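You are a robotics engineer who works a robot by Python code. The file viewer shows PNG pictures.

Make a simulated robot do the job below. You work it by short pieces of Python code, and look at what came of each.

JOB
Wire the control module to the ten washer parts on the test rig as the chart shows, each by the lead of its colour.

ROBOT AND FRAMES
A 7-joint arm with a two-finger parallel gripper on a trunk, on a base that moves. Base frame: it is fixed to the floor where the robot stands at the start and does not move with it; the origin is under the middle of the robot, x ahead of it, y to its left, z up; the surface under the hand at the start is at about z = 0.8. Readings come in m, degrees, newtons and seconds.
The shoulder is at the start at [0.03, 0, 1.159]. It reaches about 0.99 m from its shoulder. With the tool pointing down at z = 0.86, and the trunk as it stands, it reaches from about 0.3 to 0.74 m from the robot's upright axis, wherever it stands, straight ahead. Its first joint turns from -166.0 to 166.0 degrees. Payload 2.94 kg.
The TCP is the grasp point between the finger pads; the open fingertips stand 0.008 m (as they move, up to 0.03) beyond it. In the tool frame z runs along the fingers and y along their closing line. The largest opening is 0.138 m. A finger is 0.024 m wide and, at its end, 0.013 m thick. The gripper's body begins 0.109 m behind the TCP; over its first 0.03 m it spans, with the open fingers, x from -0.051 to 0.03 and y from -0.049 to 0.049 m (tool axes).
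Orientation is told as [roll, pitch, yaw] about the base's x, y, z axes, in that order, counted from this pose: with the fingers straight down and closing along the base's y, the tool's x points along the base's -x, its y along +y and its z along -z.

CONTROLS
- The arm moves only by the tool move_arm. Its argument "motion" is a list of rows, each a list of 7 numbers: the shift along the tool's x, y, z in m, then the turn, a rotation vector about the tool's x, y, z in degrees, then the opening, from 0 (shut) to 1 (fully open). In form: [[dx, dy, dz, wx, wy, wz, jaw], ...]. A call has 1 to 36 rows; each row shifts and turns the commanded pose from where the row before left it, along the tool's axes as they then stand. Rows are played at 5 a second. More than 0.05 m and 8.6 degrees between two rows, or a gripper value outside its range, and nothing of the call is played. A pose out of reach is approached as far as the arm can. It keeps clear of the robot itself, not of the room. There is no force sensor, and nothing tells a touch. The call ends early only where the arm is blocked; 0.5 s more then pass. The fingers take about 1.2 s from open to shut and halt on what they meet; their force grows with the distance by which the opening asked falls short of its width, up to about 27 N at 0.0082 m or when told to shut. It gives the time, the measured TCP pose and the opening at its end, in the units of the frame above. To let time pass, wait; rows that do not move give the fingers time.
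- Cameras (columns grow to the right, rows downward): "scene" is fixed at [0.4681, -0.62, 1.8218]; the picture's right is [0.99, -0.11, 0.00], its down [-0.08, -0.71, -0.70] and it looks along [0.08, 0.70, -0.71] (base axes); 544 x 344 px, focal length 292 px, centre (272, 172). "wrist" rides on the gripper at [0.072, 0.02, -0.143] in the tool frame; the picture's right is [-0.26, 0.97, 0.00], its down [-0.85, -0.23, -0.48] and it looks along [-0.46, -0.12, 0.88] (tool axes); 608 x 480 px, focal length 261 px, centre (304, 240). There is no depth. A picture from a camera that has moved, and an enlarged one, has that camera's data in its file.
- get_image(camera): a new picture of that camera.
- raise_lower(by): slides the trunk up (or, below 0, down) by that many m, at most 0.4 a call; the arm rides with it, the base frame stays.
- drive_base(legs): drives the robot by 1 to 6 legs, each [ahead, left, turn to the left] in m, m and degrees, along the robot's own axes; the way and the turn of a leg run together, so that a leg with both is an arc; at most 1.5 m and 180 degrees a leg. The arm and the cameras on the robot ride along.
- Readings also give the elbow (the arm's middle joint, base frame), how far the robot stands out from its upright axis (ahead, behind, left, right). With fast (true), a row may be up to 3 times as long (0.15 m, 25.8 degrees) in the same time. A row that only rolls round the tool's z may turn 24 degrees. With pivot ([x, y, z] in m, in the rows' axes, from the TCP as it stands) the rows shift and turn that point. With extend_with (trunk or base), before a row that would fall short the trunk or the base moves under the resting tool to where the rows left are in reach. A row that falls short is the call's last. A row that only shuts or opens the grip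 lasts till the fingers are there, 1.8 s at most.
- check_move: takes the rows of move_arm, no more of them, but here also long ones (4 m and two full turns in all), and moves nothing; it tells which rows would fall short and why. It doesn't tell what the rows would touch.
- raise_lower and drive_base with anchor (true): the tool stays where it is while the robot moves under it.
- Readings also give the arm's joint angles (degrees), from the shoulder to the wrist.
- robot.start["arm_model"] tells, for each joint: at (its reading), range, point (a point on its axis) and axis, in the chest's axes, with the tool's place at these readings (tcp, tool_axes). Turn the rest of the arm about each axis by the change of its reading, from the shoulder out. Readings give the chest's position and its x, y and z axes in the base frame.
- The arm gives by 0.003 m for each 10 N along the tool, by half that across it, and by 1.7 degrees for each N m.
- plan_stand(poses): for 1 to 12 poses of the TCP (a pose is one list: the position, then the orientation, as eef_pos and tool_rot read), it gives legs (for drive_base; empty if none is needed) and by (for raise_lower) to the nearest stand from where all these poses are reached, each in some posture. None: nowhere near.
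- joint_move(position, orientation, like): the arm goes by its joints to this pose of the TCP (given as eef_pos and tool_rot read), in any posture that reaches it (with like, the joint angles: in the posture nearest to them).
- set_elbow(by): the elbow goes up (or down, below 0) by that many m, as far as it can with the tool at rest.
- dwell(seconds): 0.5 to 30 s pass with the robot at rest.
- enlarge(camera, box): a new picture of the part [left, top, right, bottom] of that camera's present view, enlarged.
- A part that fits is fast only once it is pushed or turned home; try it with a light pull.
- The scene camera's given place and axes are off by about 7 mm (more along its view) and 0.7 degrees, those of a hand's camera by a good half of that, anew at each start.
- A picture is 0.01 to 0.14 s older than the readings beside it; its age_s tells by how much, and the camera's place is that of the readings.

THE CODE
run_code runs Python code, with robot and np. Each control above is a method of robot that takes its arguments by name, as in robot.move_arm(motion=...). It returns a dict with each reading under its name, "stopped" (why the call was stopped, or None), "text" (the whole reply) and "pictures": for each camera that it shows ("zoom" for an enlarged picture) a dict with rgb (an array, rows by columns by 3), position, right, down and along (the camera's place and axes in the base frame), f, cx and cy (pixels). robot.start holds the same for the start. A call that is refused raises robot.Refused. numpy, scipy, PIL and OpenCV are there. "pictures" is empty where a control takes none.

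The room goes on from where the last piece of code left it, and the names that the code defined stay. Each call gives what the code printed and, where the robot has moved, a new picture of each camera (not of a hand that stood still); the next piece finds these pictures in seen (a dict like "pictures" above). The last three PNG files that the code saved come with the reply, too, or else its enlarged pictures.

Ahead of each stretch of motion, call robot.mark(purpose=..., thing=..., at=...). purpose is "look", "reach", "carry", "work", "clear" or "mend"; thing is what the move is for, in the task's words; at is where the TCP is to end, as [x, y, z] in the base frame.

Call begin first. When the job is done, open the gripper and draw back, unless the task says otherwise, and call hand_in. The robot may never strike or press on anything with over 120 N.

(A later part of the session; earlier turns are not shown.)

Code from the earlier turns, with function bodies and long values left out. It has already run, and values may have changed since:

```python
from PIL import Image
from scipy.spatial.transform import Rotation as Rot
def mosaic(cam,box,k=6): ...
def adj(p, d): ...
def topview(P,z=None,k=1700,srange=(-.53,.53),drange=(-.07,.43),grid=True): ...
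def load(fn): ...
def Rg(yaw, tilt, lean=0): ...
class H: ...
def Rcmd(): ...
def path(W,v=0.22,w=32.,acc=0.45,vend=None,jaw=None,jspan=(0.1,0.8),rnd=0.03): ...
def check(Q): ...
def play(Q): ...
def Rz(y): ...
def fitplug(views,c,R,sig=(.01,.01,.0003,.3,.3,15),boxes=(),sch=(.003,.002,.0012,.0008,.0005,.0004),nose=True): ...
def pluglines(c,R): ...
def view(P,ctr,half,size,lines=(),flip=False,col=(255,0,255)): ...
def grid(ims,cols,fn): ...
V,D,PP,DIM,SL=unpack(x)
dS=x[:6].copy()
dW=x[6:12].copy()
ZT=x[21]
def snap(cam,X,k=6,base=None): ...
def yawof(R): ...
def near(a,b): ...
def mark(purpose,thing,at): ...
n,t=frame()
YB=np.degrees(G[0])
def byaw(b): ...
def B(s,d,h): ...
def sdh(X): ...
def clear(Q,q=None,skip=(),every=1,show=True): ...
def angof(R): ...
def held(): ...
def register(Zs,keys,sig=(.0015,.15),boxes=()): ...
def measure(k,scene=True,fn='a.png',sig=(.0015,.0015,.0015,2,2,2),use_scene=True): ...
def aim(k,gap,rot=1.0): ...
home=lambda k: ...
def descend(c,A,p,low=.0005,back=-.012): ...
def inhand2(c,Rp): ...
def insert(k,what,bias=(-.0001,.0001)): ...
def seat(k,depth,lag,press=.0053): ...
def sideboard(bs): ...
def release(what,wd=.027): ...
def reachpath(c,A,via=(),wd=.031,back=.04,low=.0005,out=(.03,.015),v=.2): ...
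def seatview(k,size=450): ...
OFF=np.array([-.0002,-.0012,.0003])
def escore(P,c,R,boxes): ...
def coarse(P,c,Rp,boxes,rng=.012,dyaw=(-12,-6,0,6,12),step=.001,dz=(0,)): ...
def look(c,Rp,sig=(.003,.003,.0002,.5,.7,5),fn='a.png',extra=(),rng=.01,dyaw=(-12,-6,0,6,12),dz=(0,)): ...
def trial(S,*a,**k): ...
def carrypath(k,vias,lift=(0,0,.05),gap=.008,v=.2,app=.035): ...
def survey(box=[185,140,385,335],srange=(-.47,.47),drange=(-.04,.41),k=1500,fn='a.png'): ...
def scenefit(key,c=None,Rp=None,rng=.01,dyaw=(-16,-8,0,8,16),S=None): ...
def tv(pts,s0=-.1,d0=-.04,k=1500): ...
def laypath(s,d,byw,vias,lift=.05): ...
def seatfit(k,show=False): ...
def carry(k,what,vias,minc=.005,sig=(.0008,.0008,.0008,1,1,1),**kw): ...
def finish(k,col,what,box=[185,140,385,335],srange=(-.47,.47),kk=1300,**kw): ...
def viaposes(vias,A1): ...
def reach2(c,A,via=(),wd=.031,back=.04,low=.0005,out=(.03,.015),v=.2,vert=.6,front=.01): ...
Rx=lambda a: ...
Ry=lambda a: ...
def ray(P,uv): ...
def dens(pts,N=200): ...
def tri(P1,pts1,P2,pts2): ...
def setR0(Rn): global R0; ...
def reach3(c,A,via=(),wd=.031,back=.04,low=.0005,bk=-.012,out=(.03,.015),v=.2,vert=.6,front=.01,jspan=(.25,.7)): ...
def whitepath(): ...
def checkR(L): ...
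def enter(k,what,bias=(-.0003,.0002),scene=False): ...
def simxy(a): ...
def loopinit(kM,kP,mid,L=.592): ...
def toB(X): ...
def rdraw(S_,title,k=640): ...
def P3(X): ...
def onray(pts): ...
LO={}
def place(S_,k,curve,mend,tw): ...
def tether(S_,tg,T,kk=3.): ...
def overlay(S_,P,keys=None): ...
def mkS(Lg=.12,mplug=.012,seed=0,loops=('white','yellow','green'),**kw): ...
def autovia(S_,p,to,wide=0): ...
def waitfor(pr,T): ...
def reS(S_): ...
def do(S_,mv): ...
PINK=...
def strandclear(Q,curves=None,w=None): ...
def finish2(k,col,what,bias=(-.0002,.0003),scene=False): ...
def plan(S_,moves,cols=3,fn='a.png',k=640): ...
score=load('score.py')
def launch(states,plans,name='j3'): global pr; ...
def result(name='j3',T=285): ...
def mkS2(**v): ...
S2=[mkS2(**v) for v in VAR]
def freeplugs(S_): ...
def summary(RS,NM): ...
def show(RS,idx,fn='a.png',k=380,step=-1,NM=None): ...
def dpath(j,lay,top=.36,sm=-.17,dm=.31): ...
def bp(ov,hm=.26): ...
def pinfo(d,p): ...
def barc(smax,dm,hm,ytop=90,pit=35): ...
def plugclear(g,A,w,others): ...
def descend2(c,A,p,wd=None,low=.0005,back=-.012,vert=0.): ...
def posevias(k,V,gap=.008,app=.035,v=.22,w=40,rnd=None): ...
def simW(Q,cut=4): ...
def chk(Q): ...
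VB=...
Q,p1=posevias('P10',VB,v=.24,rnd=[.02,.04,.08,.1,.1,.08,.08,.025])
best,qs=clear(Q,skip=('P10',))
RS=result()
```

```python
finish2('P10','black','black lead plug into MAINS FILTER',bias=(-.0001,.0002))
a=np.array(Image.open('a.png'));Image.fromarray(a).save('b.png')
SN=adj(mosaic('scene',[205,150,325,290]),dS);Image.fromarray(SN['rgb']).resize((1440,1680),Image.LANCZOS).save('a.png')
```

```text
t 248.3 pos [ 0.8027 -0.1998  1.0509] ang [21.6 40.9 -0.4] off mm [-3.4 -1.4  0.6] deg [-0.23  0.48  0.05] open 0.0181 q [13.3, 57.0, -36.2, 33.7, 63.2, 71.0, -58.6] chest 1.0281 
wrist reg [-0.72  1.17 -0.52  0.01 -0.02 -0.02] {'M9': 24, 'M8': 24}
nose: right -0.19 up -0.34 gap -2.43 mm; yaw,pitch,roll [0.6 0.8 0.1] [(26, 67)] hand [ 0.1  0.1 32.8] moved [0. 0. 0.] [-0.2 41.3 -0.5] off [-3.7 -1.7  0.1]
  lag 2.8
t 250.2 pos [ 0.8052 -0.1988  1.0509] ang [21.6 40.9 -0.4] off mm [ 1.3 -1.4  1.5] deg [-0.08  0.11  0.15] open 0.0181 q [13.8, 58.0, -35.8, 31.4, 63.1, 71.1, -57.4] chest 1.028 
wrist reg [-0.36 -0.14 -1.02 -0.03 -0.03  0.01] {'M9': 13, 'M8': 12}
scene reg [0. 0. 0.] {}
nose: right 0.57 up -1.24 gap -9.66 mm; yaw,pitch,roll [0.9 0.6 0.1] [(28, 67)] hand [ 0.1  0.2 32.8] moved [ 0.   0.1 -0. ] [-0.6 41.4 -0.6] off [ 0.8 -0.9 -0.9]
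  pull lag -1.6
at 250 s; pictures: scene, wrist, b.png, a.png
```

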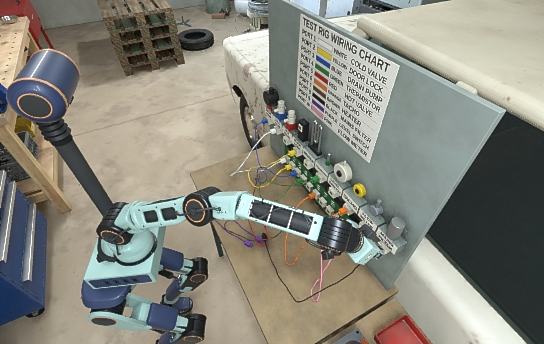

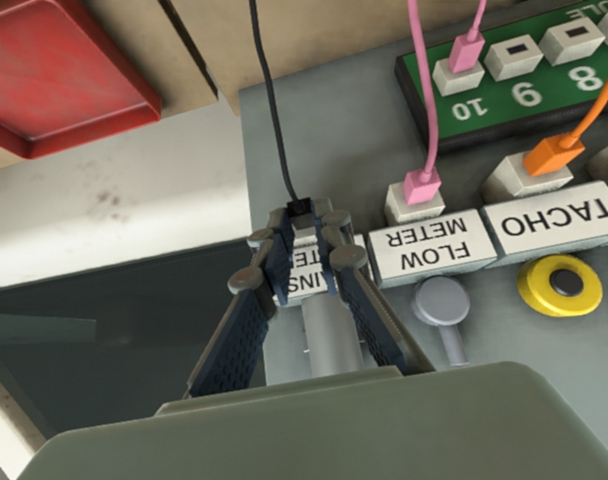

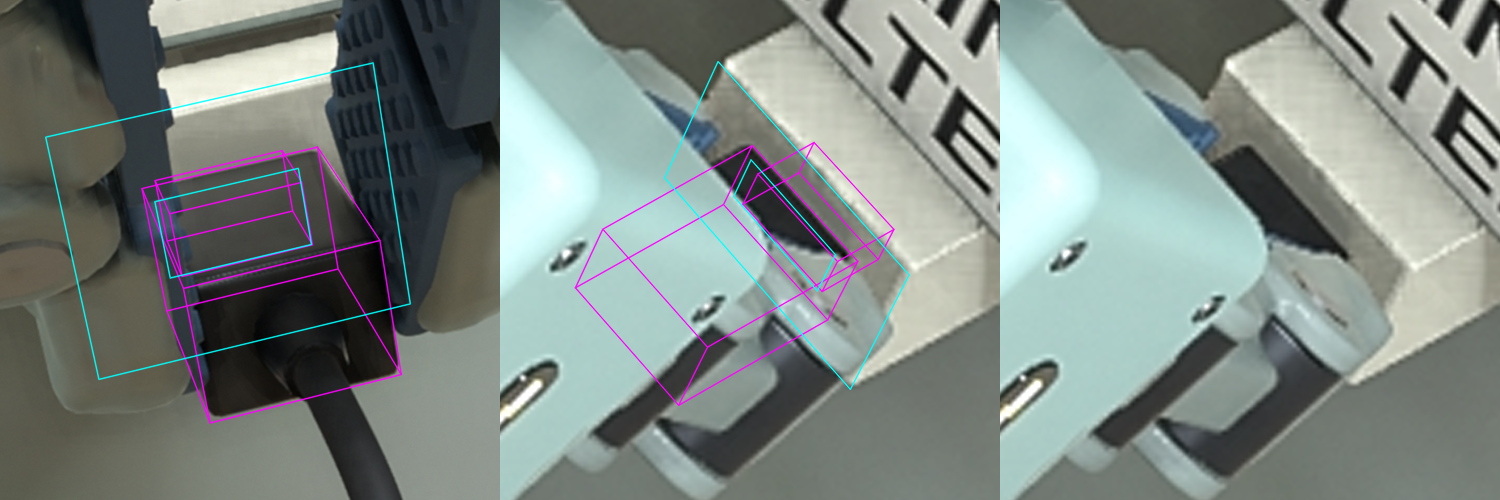

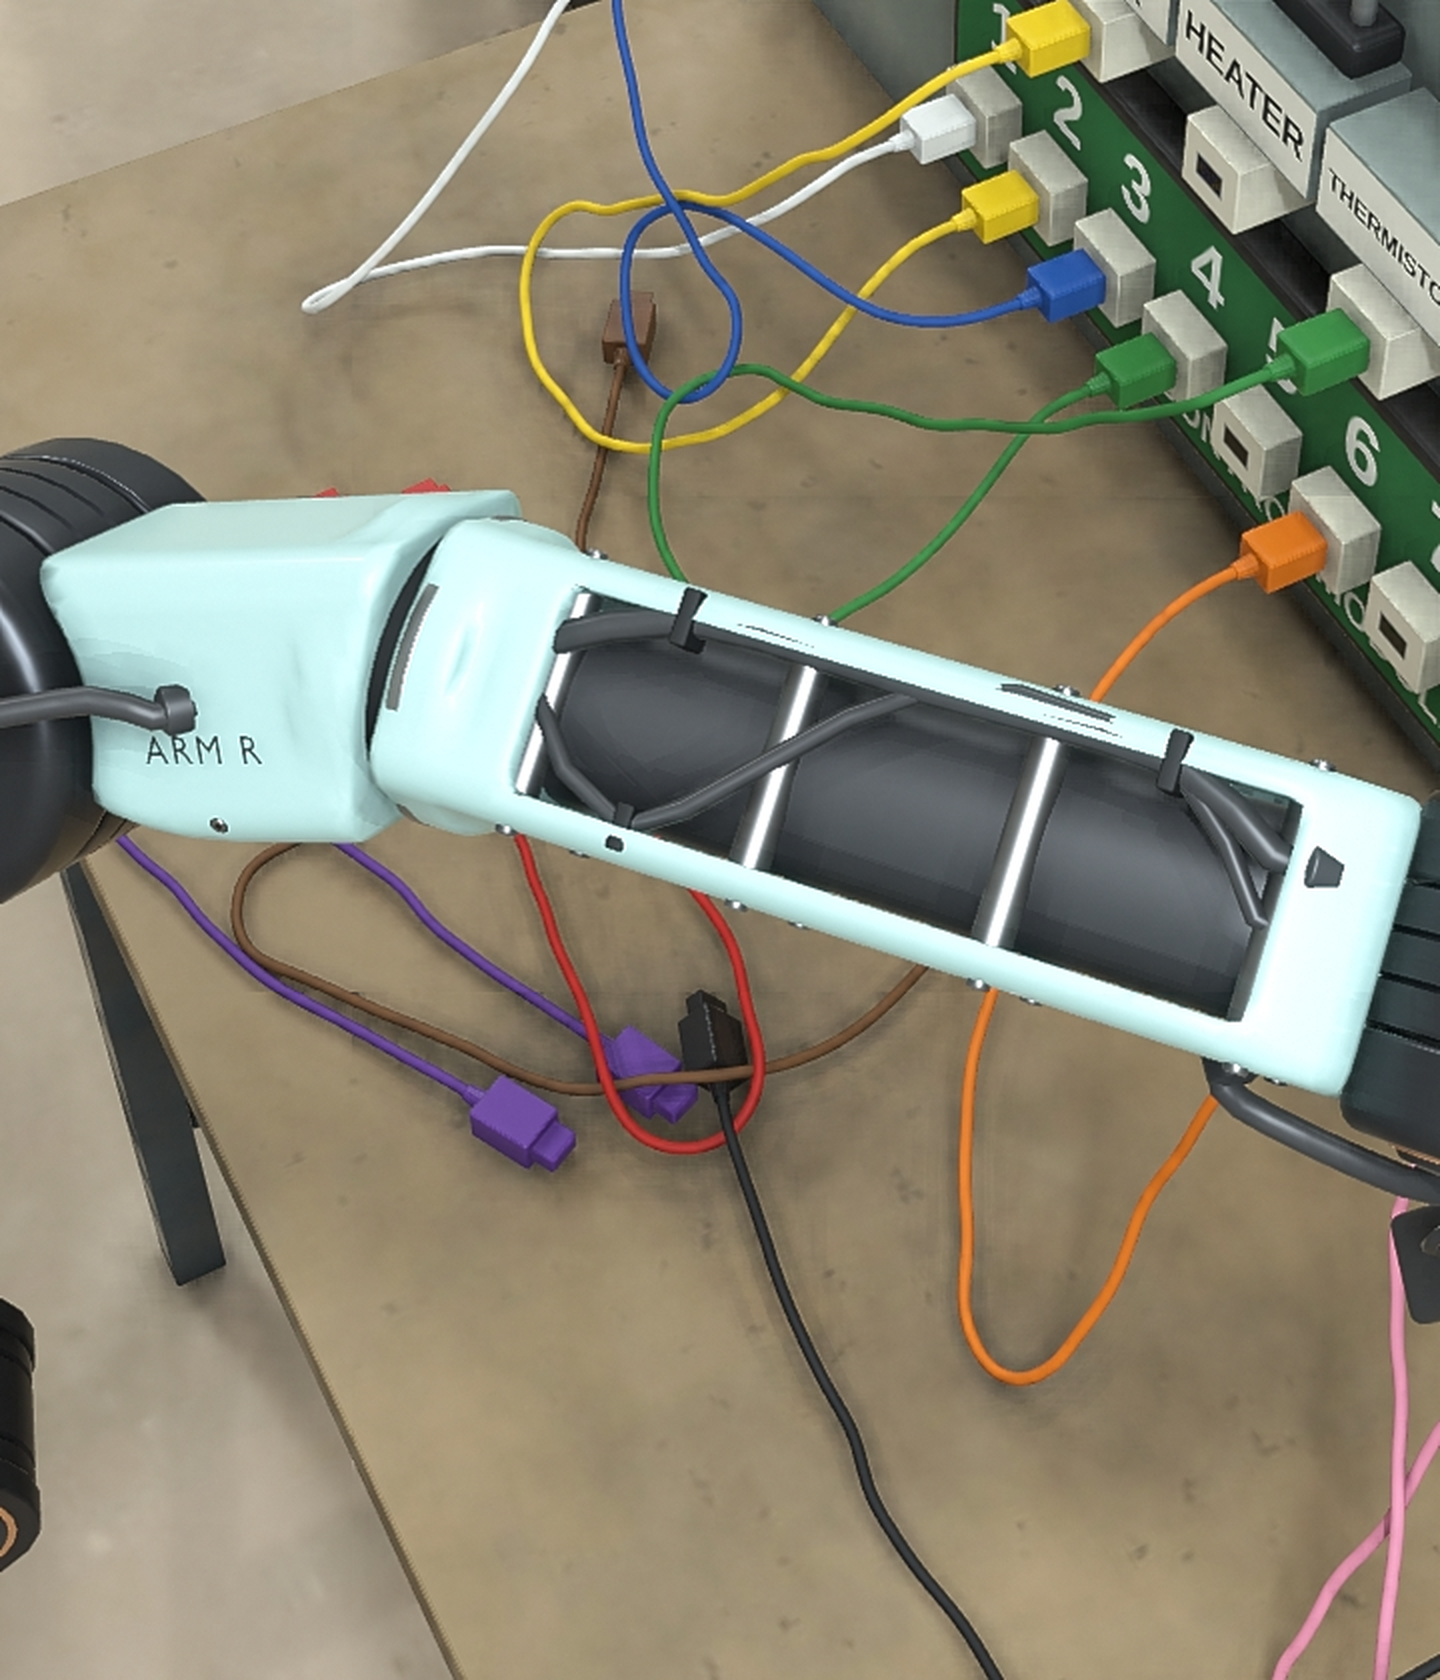

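```python
def table(P,uv,h=.002):
    d=ray(P,uv);return sdh(P['position']+d*((ZT+h-P['position'][2])/d[:,2])[:,None])
print(table(SN,np.array([(428,485),(328,493)])*SN['rgb'].shape[1]/1440,.01).round(3))
SNa=H.S=adj(mosaic('scene',[185,140,385,335]),dS)
release('black lead plug in MAINS FILTER')
Ah=np.array([byaw(135),18,0]);ph=B(.06,.2,.235)
Q=path([(H.p-.03*Rcmd()[:,2]-.015*n,H.a),(B(.27,.17,.3),(38,32,0)),(ph,Ah)],v=.24,w=40,rnd=[.02,.08])
best,qs=clear(Q[1:]);print(qs[::2,:7].round().astype(int).tolist())
mark('reach','red lead plug',B(-.2,.25,.035));play(Q)
SNb=adj(mosaic('scene',[185,140,385,335]),dS);Wm=adj(mosaic('wrist',[0,0,608,400],k=3),dW)
a=topview(Wm,srange=(-.32,.25),drange=(.0,.41),k=2600);Image.fromarray(a).save('a.png')
Image.fromarray(topview(SNb,srange=(-.47,.47),drange=(-.04,.41),k=1800)).save('b.png');_=seatfit('P10')
```

```text
[[-0.222  0.23   0.01 ]
 [-0.236  0.265  0.01 ]]
t 250.9 pos [ 0.806  -0.1986  1.0509] ang [21.6 40.9 -0.4] off mm [-0.3  1.3  1.3] deg [-0.21 -0.38 -0.01] open 0.0274 q [13.5, 57.6, -35.7, 32.3, 63.2, 70.3, -58.1] chest 1.0281 
clear: finger:21(bootP10,0) body:110(parts,0) table:311(cam,0) cam:195(bootP10,0) flange:166(parts,0) wrist:180(parts,0) forearm:205(parts,0) | n 10 q_end [  5.  17.   1.  90.  18.  68. -76.   0.] maxerr 0.0 q7 -76.0 -56.0
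[[24, 49, -4, 41, 36, 64, -56], [25, 36, 0, 58, 32, 68, -64], [22, 26, 1, 72, 27, 72, -71], [14, 20, 2, 83, 22, 70, -75], [7, 17, 2, 89, 18, 68, -76]]
t 253.5 pos [0.5438 0.0402 1.0368] ang [66.2 18.   0. ] off mm [1.2 0.7 0.2] deg [-0.32 -0.48 -0.01] open 0.0274 q [-25.7, 20.0, -38.6, 90.2, 31.4, 71.8, -86.4] chest 1.0299 
P10 black right 0.32 up 0.04 out -0.08 [(60, 64)]
at 254 s; pictures: scene, wrist, a.png, b.png
```

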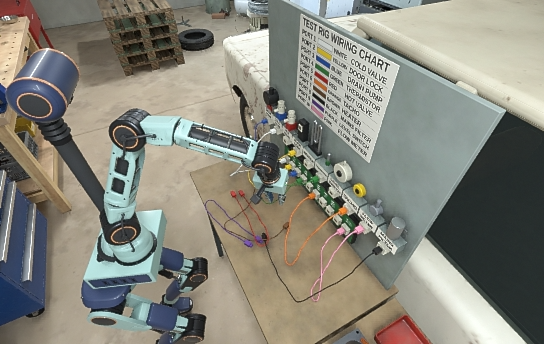

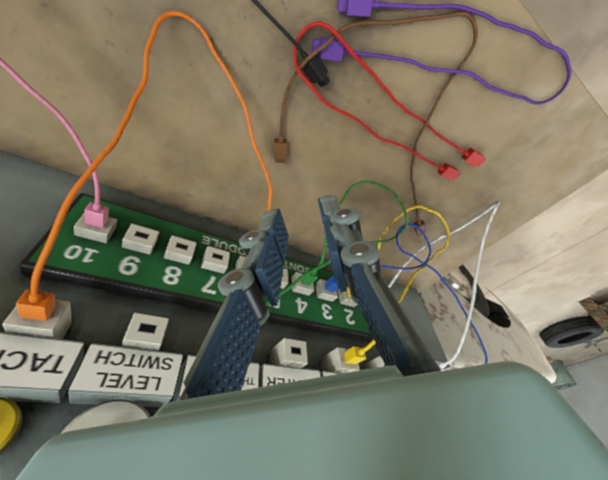

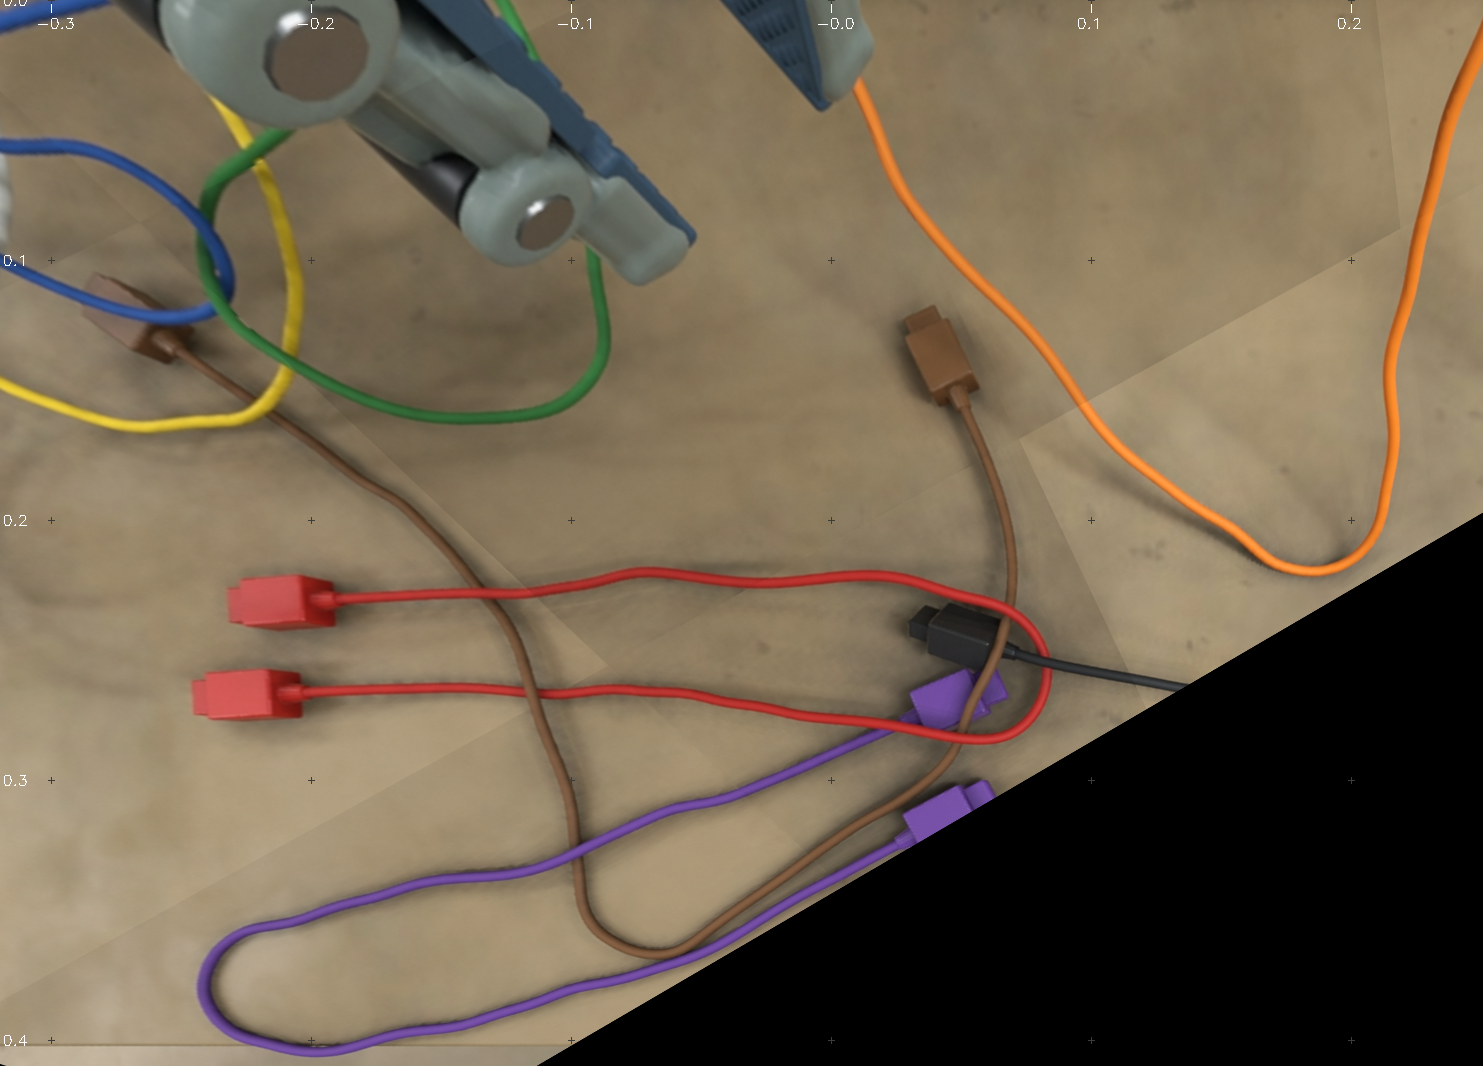

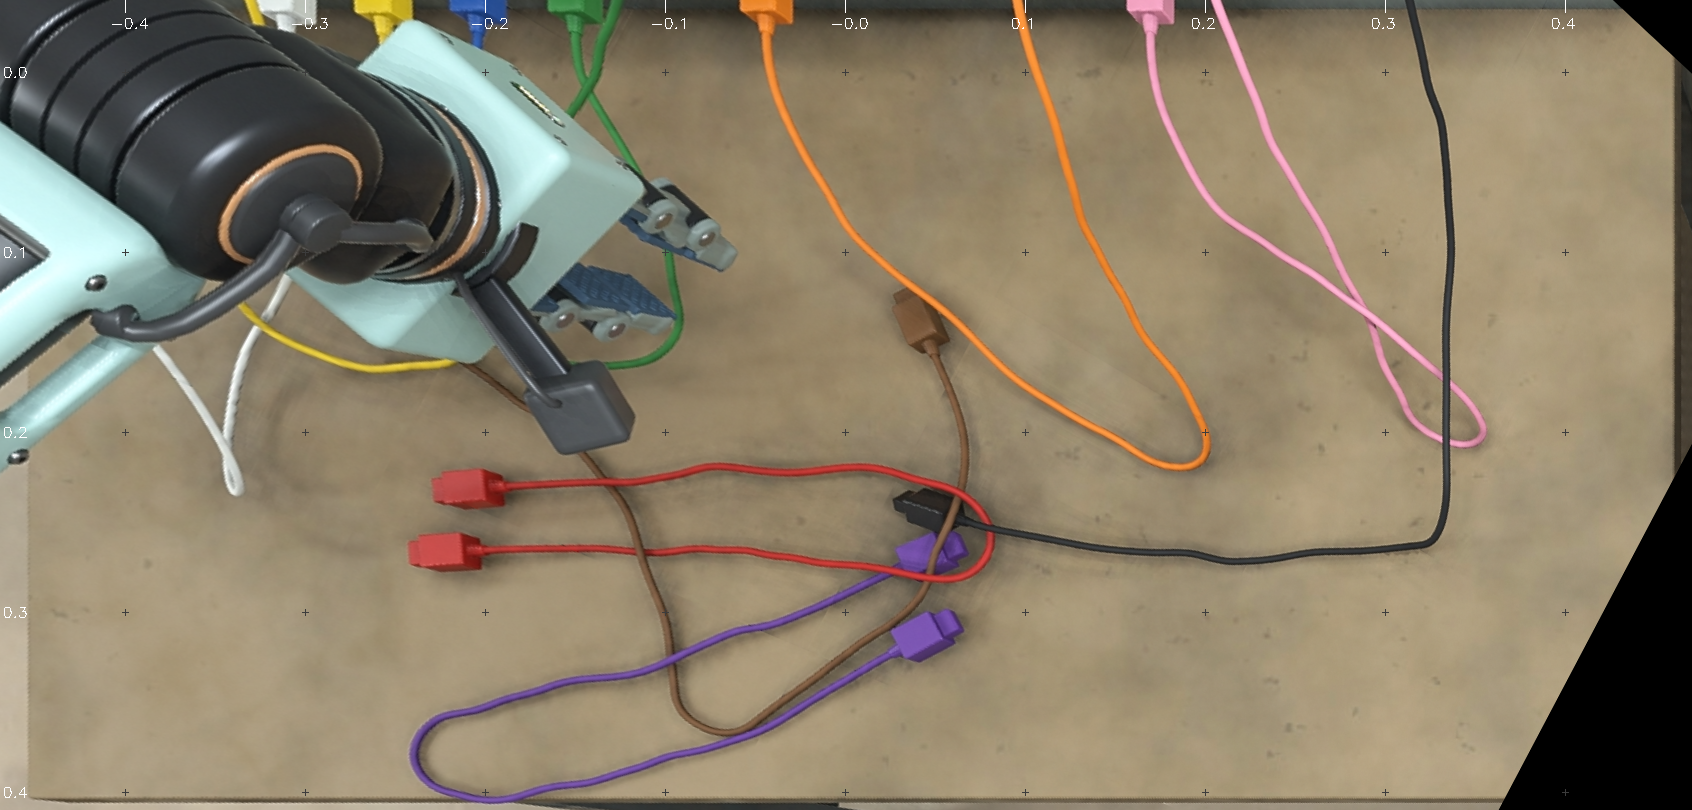

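```python
WmS=Wm;ims=[]
def fit2(key,s,d,yaw,roll=0,rng=.006,dyaw=(-8,0,8)):
    c=B(s,d,DIM[1 if roll%180 else 2]/2);Rp=Rz(byaw(yaw))@Rx(roll);V=[snap('wrist',c),snap('scene',c)];res=[]
    for sc,c1,R1 in coarse(V[0],c,Rp,(),rng,dyaw)[:4]: res.append(fitplug(V,c1,R1,sig=(.003,.003,.0005,2,3,3),sch=(.0015,.001,.0008)))
    c,Rp,inl=max(res,key=lambda r:r[2][0][0]+r[2][1][0]);PP[key]=(c,Rp);print(key,sdh(c[None])[0].round(4),Rot.from_matrix(Rz(90-YB)@Rp).as_euler('ZYX',degrees=True).round(1),inl)
    return [view(v,c,.035,310,pluglines(c,Rp)) for v in V]
for a in (('red2',-.21,.232,183),('red1',-.222,.267,181),('brown2',.042,.137,115),('black2',.05,.244,166,90),('purple2',.047,.269,18),('purple1',.044,.313,30)): ims.append(fit2(*a))
grid([i[0] for i in ims]+[i[1] for i in ims],6,'a.png')
src=open('rods.py').read().replace("s.muc*pen/ml","s.mc*pen/ml").replace("        s.den=(s.Wt**2","        s.mc=np.where(s.R>.008,getattr(s,'mup',s.muc),s.muc)\n        s.den=(s.Wt**2");open('rods.py','w').write(src);rods=load('rods.py')
WBlack=[(-.385,.2,.04,152,-6,0),(-.39,.29,.075,150,-26,0),(-.24,.225,.29,137,-33,0),(0,.175,.42,115,-28,0),(.28,.21,.48,95,-3,0),(.5,.235,.445,83,25,0),(.39,.12,.28,90,5,0)]
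St=[]
for S_ in S2[:2]+S2[3:]:
    for mup in (1.,2.,4.): T_=reS(S_);T_.mup=mup;St.append(T_)
launch(St,[[('black1','P',WBlack)]]);RS=result()
grid([rdraw(reS(v[-1][2]),'mup %.1f T%.1f'%(v[-1][2]['mup'],v[-1][1]),k=480) for v in RS[0]],3,'b.png')
```

```text
red2 [-0.2051  0.2326  0.0069] [-176.5    0.3   -0.2] [(72, 78), (62, 77)]
red1 [-0.2177  0.2677  0.0072] [-176.8   -1.3   -0. ] [(68, 78), (65, 79)]
brown2 [0.0436 0.1411 0.0067] [114.9   2.4  -0.1] [(79, 83), (59, 79)]
black2 [0.0554 0.2399 0.0088] [157.9  -0.8  87.8] [(45, 86), (38, 84)]
purple2 [0.0468 0.2705 0.0067] [24.   1.9 -0.8] [(53, 103), (60, 100)]
purple1 [0.0448 0.3145 0.0068] [26.8 -1.1 -0.4] [(34, 104), (79, 100)]
multiprocessing.pool.RemoteTraceback: 
"""
Traceback (most recent call last):
  File "/workdir/runs/start0/batch.py", line 17, in work
    T=S.go(*mv) if len(mv)>2 and isinstance(mv[2],list) else S.move(*mv[:2],**(mv[2] if len(mv)>2 else score.autovia(S,*mv[:2])))
      ~~~~^^^^^
  File "/workdir/runs/start0/rods.py", line 139, in go
    s.drive=(I,P[i,:3]+o*RR[i,:,0],E,RR[i,:,2]);s.step()
                                                ~~~~~~^^
  File "/workdir/runs/start0/rods.py", line 76, in step
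    cor=(s.nn*pen[:,None]-mv*np.minimum(1,s.mc*pen/ml)[:,None])/s.den[:,None]
                                          ^^^^
AttributeError: 'Sim' object has no attribute 'mc'. Did you mean: 'm'?
"""

The above exception was the direct cause of the following exception:

Traceback (most recent call last):
  File "/workdir/runs/start0/batch.py", line 21, in <module>
    nv=len(job['states']);r=mp.Pool(2).map(work,[(i,j) for i in range(len(job['plans'])) for j in range(nv)],1)
                            ~~~~~~~~~~~~~~^^^^^^^^^^^^^^^^^^^^^^^^^^^^^^^^^^^^^^^^^^^^^^^^^^^^^^^^^^^^^^^^^^^^^
AttributeError: 'Sim' object has no attribute 'mc'

Traceback (most recent call last):
  File "code164", line 14, in <module>
    launch(St,[[('black1','P',WBlack)]]);RS=result()
                                            ~~~~~~^^
  File "code145", line 40, in result
    print(open(name+'.err').read());return pickle.load(open(name+'.out','rb'))
                                                       ~~~~^^^^^^^^^^^^^^^^^^
FileNotFoundError: [Errno 2] No such file or directory: 'j3.out'
at 254 s; pictures: a.png
```

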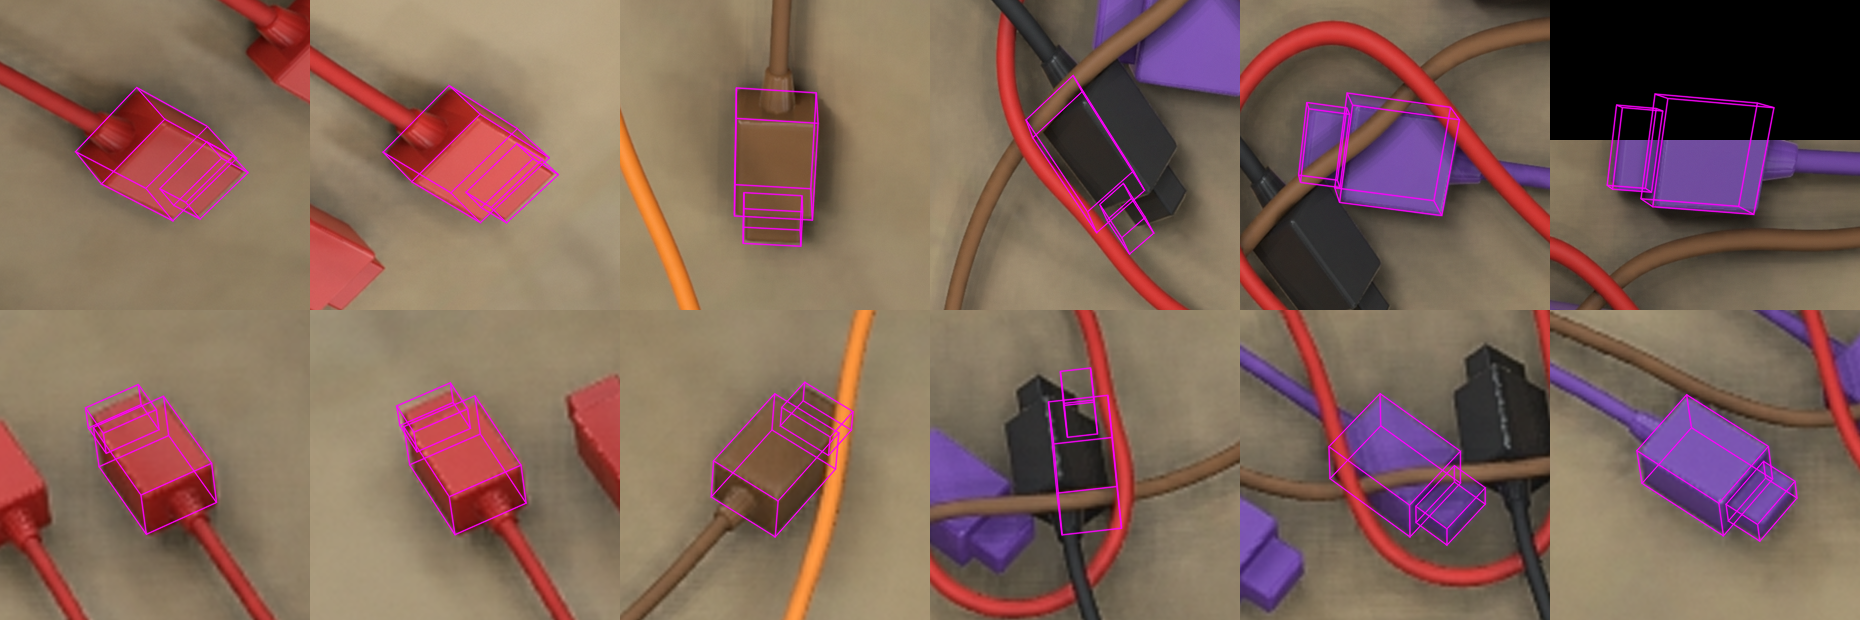

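```python
for T_ in St: T_.narrow()
launch(St,[[('black1','P',WBlack)]]);RS=result()
grid([rdraw(reS(v[-1][2]),'mup %.1f T%.1f'%(v[-1][2]['mup'],v[-1][1]),k=480) for v in RS[0]],3,'b.png')
```

```text
at 254 s; pictures: b.png
```

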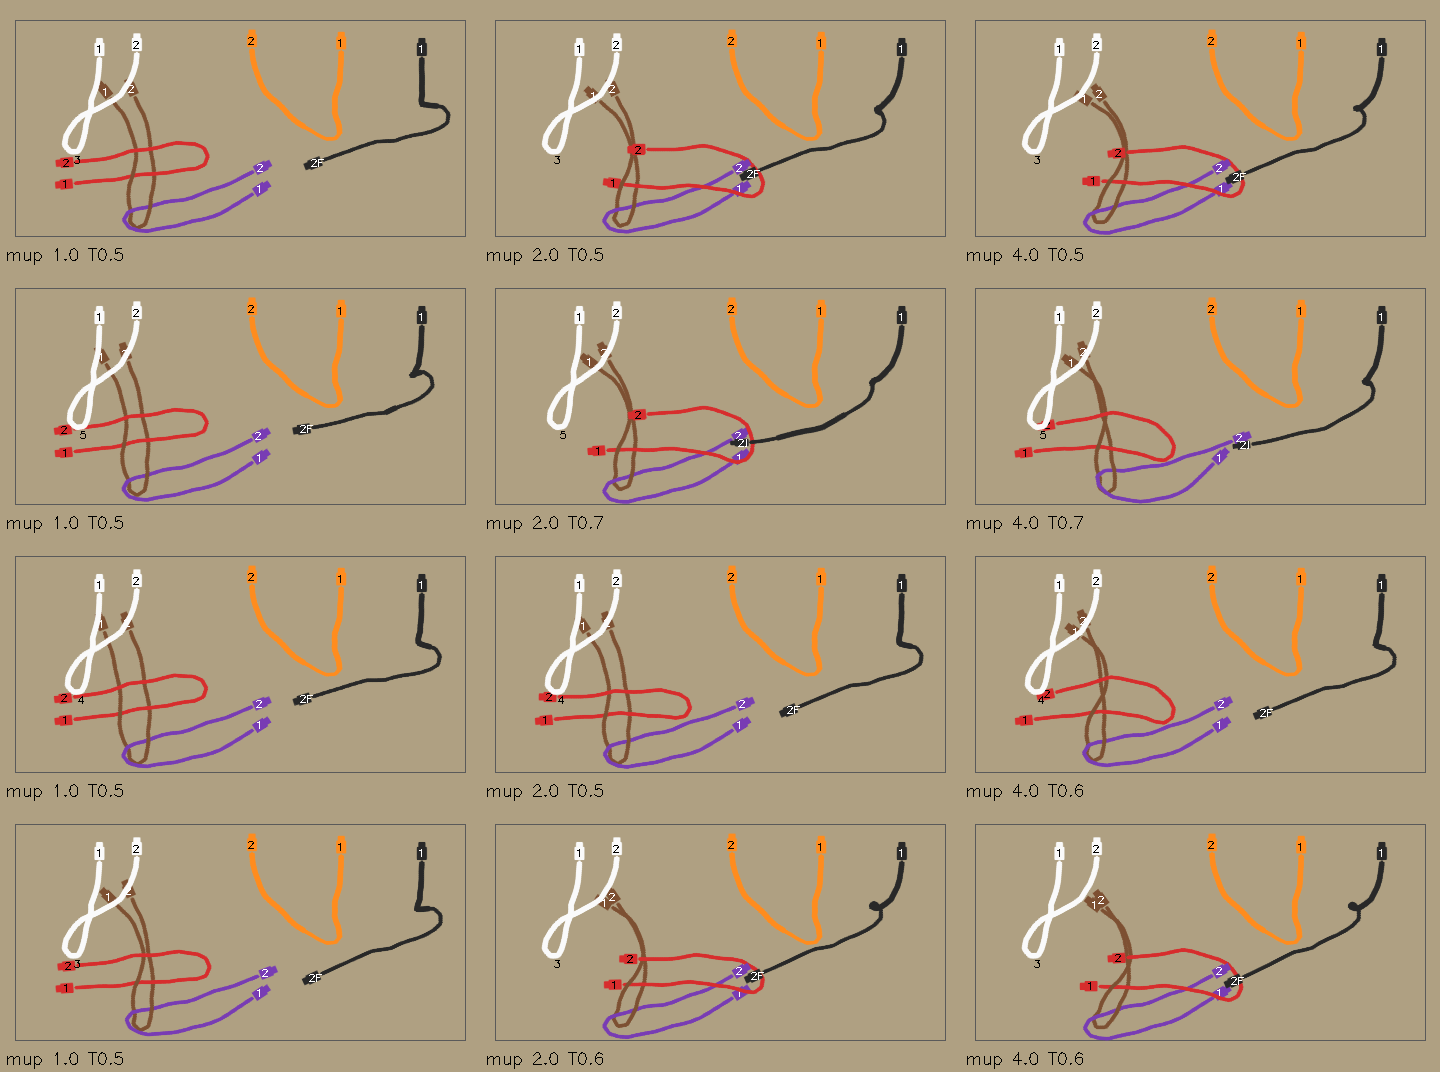

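```python
src=open('rods.py').read()
old=src[src.index("        a,b=s.ca,s.cb;d1="):src.index("        s.den=(s.Wt**2")]
new='''        a,b=s.ca,s.cb;ba=s.sr[a]>.006;bb=s.sr[b]>.006;sw=bb&~ba;a,b=np.where(sw,b,a),np.where(sw,a,b);cy=ba^bb
        d1=x[a+1]-x[a];d2=x[b+1]-x[b];rr=x[a]-x[b];first=(a%s.n)==0
        lo=np.where(cy,np.where(first,-.4,-.9),0);hi=np.where(cy,np.where(first,1.9,1.4),1)
        A=dot(d1,d1);E=dot(d2,d2);B=dot(d1,d2);Cc=dot(d1,rr);F=dot(d2,rr)
        u=np.clip((B*F-Cc*E)/(A*E-B*B+1e-14),lo,hi);v=np.clip((B*u+F)/E,0,1);u=np.clip((B*v-Cc)/A,lo,hi)
        dv=rr+d1*u[:,None]-d2*v[:,None];dist=np.sqrt(dot(dv,dv))+1e-9;nn=dv/dist[:,None];R=s.sr[a]+s.sr[b]
        if cy.any():
            i=np.nonzero(cy)[0];l=np.sqrt(A[i]);fw=np.where(first[i],-1.,1.);ax=d1[i]*(fw/l)[:,None];al=np.where(first[i],1-u[i],u[i])*l-.002
            qa=np.abs(al)-.012+.001;qr=dist[i]-.0072+.001;pa=np.maximum(qa,0);pr=np.maximum(qr,0);h=np.hypot(pa,pr);ins=h==0
            pa=np.where(ins,qa>qr,pa);pr=np.where(ins,qa<=qr,pr);sdf=np.where(ins,np.maximum(qa,qr),h)-.001
            m=unit(nn[i]*pr[:,None]-ax*(np.sign(al)*pa)[:,None]+1e-12);nn[i]=m;gap=sdf-s.sr[b[i]];rel=dot(dv[i],m);R[i]=rel-gap;dist[i]=rel
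        k=dist<R+.0015
        s.I=np.stack([a,a+1,b,b+1],1)[k];s.Wt=np.stack([1-u,u,v-1,-v],1)[k];s.nn=nn[k];s.R=R[k];s.mc=s.muc
'''
open('rods.py','w').write(src.replace(old,new));rods=load('rods.py')
St=[]
for S_ in S2:
    for bt in (.0025,.0033):
        T_=reS(S_);T_.sr[(T_.sr<.006)&(np.minimum(T_.rad[1:],T_.rad[:-1])==.003)]=bt;T_.narrow();St.append(T_)
launch(St,[[('black1','P',WBlack)]]);RS=result()
grid([rdraw(reS(v[-1][2]),'T%.1f'%(v[-1][1]),k=480) for v in RS[0]],4,'b.png')
```

```text
at 254 s; pictures: b.png
```

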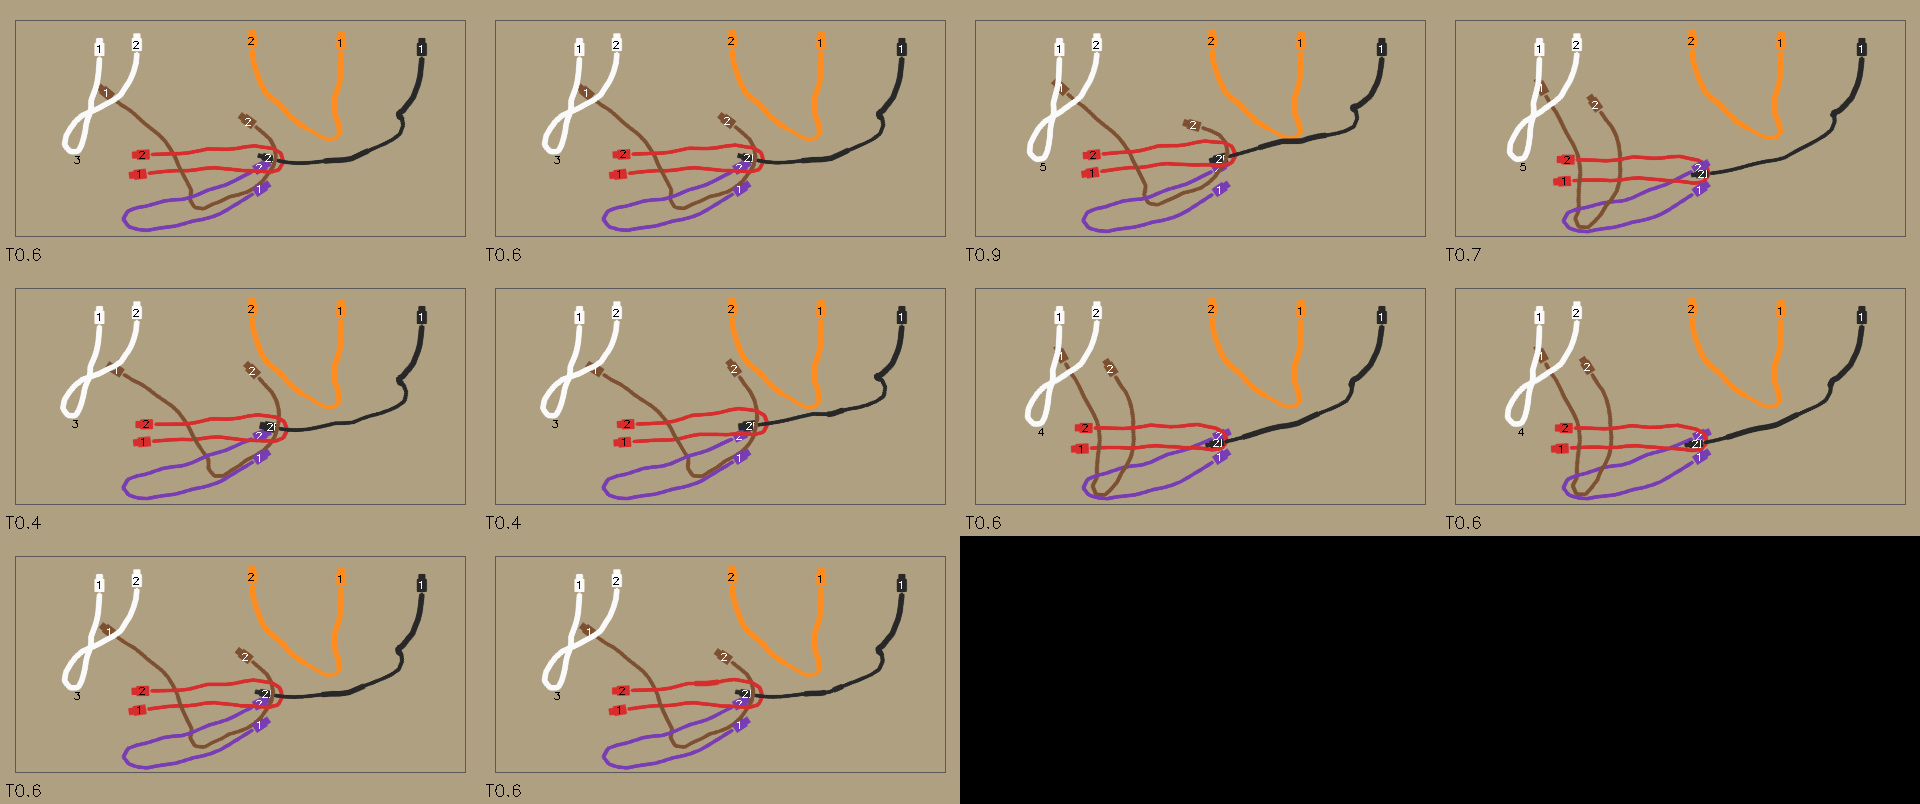

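```python
def px(pts): a=np.array(pts,float);return np.c_[a[:,0]/2600-.32+.002,-(a[:,1]/2600)]
OBS=dict(red=px([(305,692),(380,689),(460,688),(530,692),(570,694),(620,689),(690,694),(740,705),(800,716),(880,722),(940,728),(990,733),(1028,719),(1048,685),(1043,642),(1014,612),(955,594),(890,578),(830,578),(770,583),(700,576),(650,572),(590,583),(530,592),(450,594),(340,600)]),
brown=px([(182,350),(240,392),(310,442),(360,480),(405,503),(460,560),(490,600),(515,645),(531,690),(550,745),(570,800),(577,855),(583,910),(610,940),(655,954),(700,938),(770,885),(840,835),(910,793),(953,753),(977,703),(1004,650),(1013,590),(1008,520),(990,460),(963,408)]),
purple=px([(898,843),(830,882),(770,917),(700,957),(640,977),(570,992),(500,1013),(460,1026),(400,1035),(340,1048),(290,1046),(240,1032),(208,1000),(208,960),(240,932),(300,917),(360,900),(440,880),(520,873),(578,852),(630,828),(680,807),(720,800),(800,767),(900,721)]))
PP['brown1']=(B(-.262,.124,DIM[2]/2),Rz(byaw(145)))
def target(k,xy,N=35):
    P=rods.rs(np.c_[xy,np.zeros(len(xy))],N-4)[:,:2];e=[]
    for p,b in ((k+'1',P[0]),(k+'2',P[-1])):
        y=np.radians(yawof(PP[p][1])-YB+90);e.append(np.array([np.cos(y),np.sin(y)])*.017)
    return np.vstack([P[0]+2*e[0],P[0]+e[0],P,P[-1]+e[1],P[-1]+2*e[1]])
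def pull2d(S_,tg,T=.8):
    I=np.concatenate([S_.keys.index(k)*S_.n+np.arange(S_.n) for k in tg]);X=np.vstack(list(tg.values()));X0=S_.x[I,:2].copy();N=int(T/S_.dt);fr=(S_.w[I]>0)[:,None]
    for i in range(N):
        g_=X0+(X-X0)*min(1,1.6*i/N);S_.v[I,:2]+=((g_-S_.x[I,:2])*6000-S_.v[I,:2]*60)*S_.dt*fr;S_.step()
    S_.run(.4);return np.sqrt(((X-S_.x[I,:2])**2).sum(1).mean())
S3=[]
for i in (0,1,4,5,8,9):
    S_=reS(RS[0][i][-1][2]);e=pull2d(S_,{k:target(k,v) for k,v in OBS.items()});S3.append(S_)
    print(i,round(e*1e3,1),[score.cross(S_,a,b) for a,b in(('red','brown'),('brown','purple'),('brown','black'),('red','black'))],pinfo(S_,'black2'))
grid([rdraw(S_,'',k=640) for S_ in S3],3,'a.png')
```

```text
0 4.1 ['-+++', '-', '+', '-'] (5, 25, 167, 94)
1 4.3 ['-+++', '-', '+', '-'] (5, 25, 168, 94)
4 7.4 ['-+++', '-+', '+', '-'] (5, 25, 179, 179)
5 6.7 ['-+++', '-+', '+', '-'] (4, 25, -178, 179)
8 4.7 ['-+++', '-+', '+', '-'] (5, 25, 170, 93)
9 4.5 ['-+++', '-+', '+', '-'] (5, 25, 170, 93)
at 254 s; pictures: a.png
```

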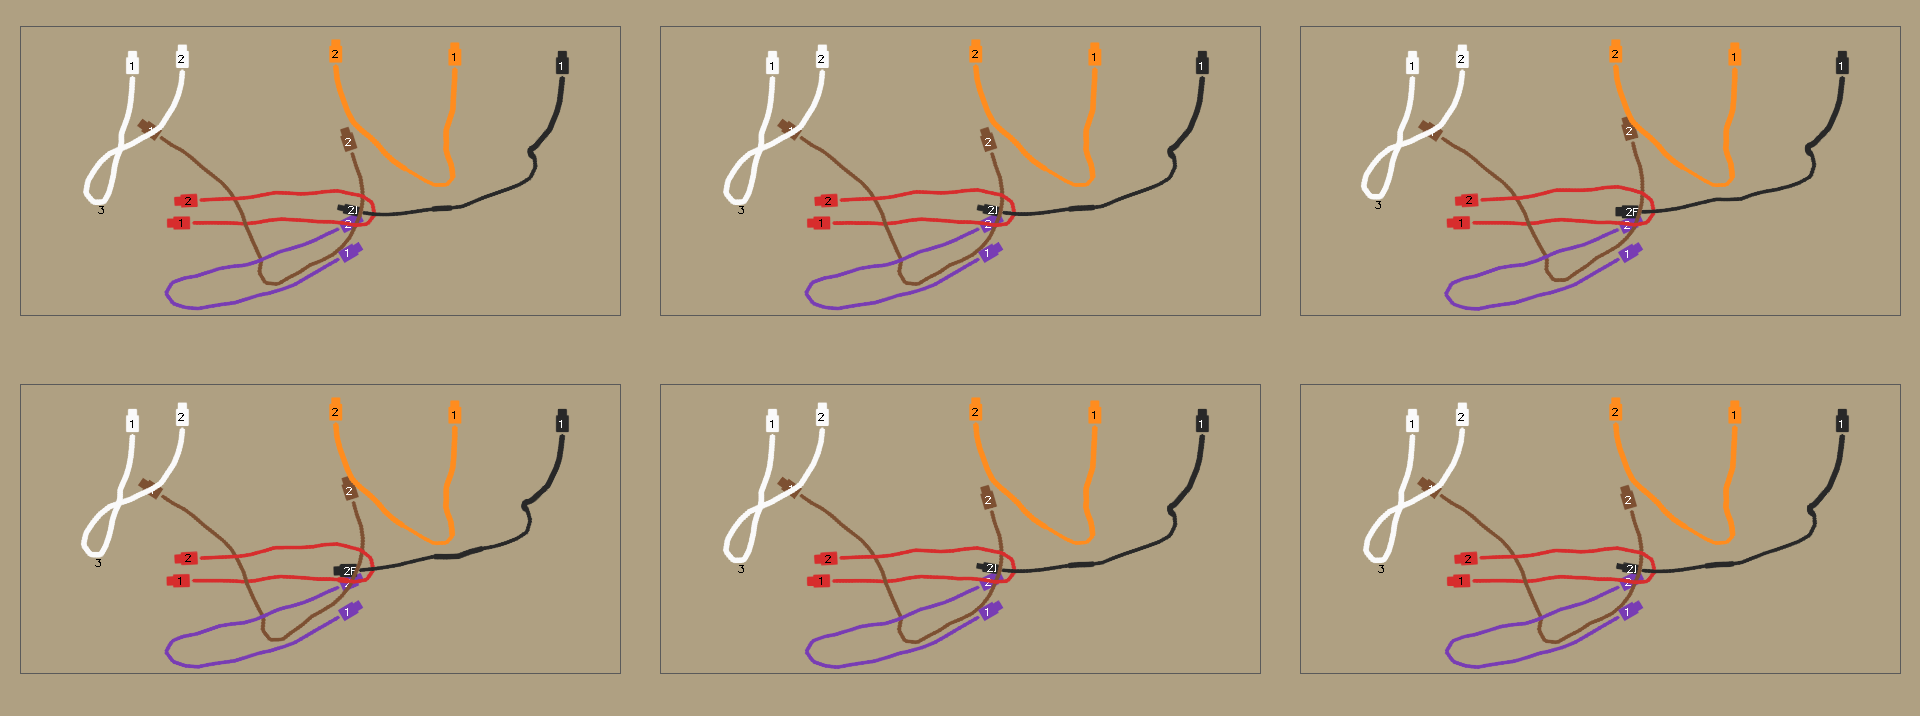

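```python
STATIC=[LO['blue'],LO['green'],LO['yellow'],PINK]
S3=[S3[i] for i in (0,2,3,4,5)]
cands={'r2M':('red2','M',dict(via=[(-.12,.26,.16),(-.03,.18,.17)],h=.05)),
'r2P':('red2','P',dict(via=[(-.2,.24,.2),(-.21,.14,.27)],h=.05)),
'b2M':('brown2','M',dict(via=[(.06,.13,.12)],h=.05)),
'r1P':('red1','P',dict(via=[(-.2,.26,.2),(-.21,.14,.27)],h=.05)),
'r1M':('red1','M',dict(via=[(-.12,.28,.16),(-.03,.18,.17)],h=.05)),
'p1M':('purple1','M',dict(via=[(.12,.25,.14),(.16,.13,.14)],h=.05))}
NM=list(cands);launch(S3,[[v] for v in cands.values()]);RS=result();summary(RS,NM);show(RS,range(6),'a.png',NM=NM)
```

```text
r2M cost [0.6] T 0.1 woven ['10111', '11111', '00000', '01100'] pur1:2.0 pur2:6.0 bro1:5.4 bro2:2.6 red1:0.0 bla2:6.6
r2P cost [0.] T 0.3 woven ['11111', '11010', '00000', '00000'] pur1:0.0 pur2:0.0 bro1:5.2 bro2:1.9 red1:0.0 bla2:6.6
b2M cost [1.] T 0.2 woven ['11111', '11111', '00000', '00000'] pur1:0.0 pur2:4.0 bro1:5.4 red1:0.0 red2:0.0 bla2:4.0
r1P cost [0.] T 0.4 woven ['11111', '11111', '00000', '00000'] pur1:0.0 pur2:0.0 bro1:6.2 bro2:2.3 red2:7.0 bla2:14.0
r1M cost [0.6] T 0.2 woven ['10111', '11111', '00000', '11111'] pur1:1.6 pur2:4.0 bro1:4.1 bro2:2.0 red2:0.8 bla2:6.3
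p1M cost [2.2] T 0.1 woven ['00000', '11111', '00000', '00000'] pur2:6.0 bro1:5.4 bro2:1.0 red1:0.0 red2:0.0 bla2:6.6
at 254 s; pictures: a.png
```

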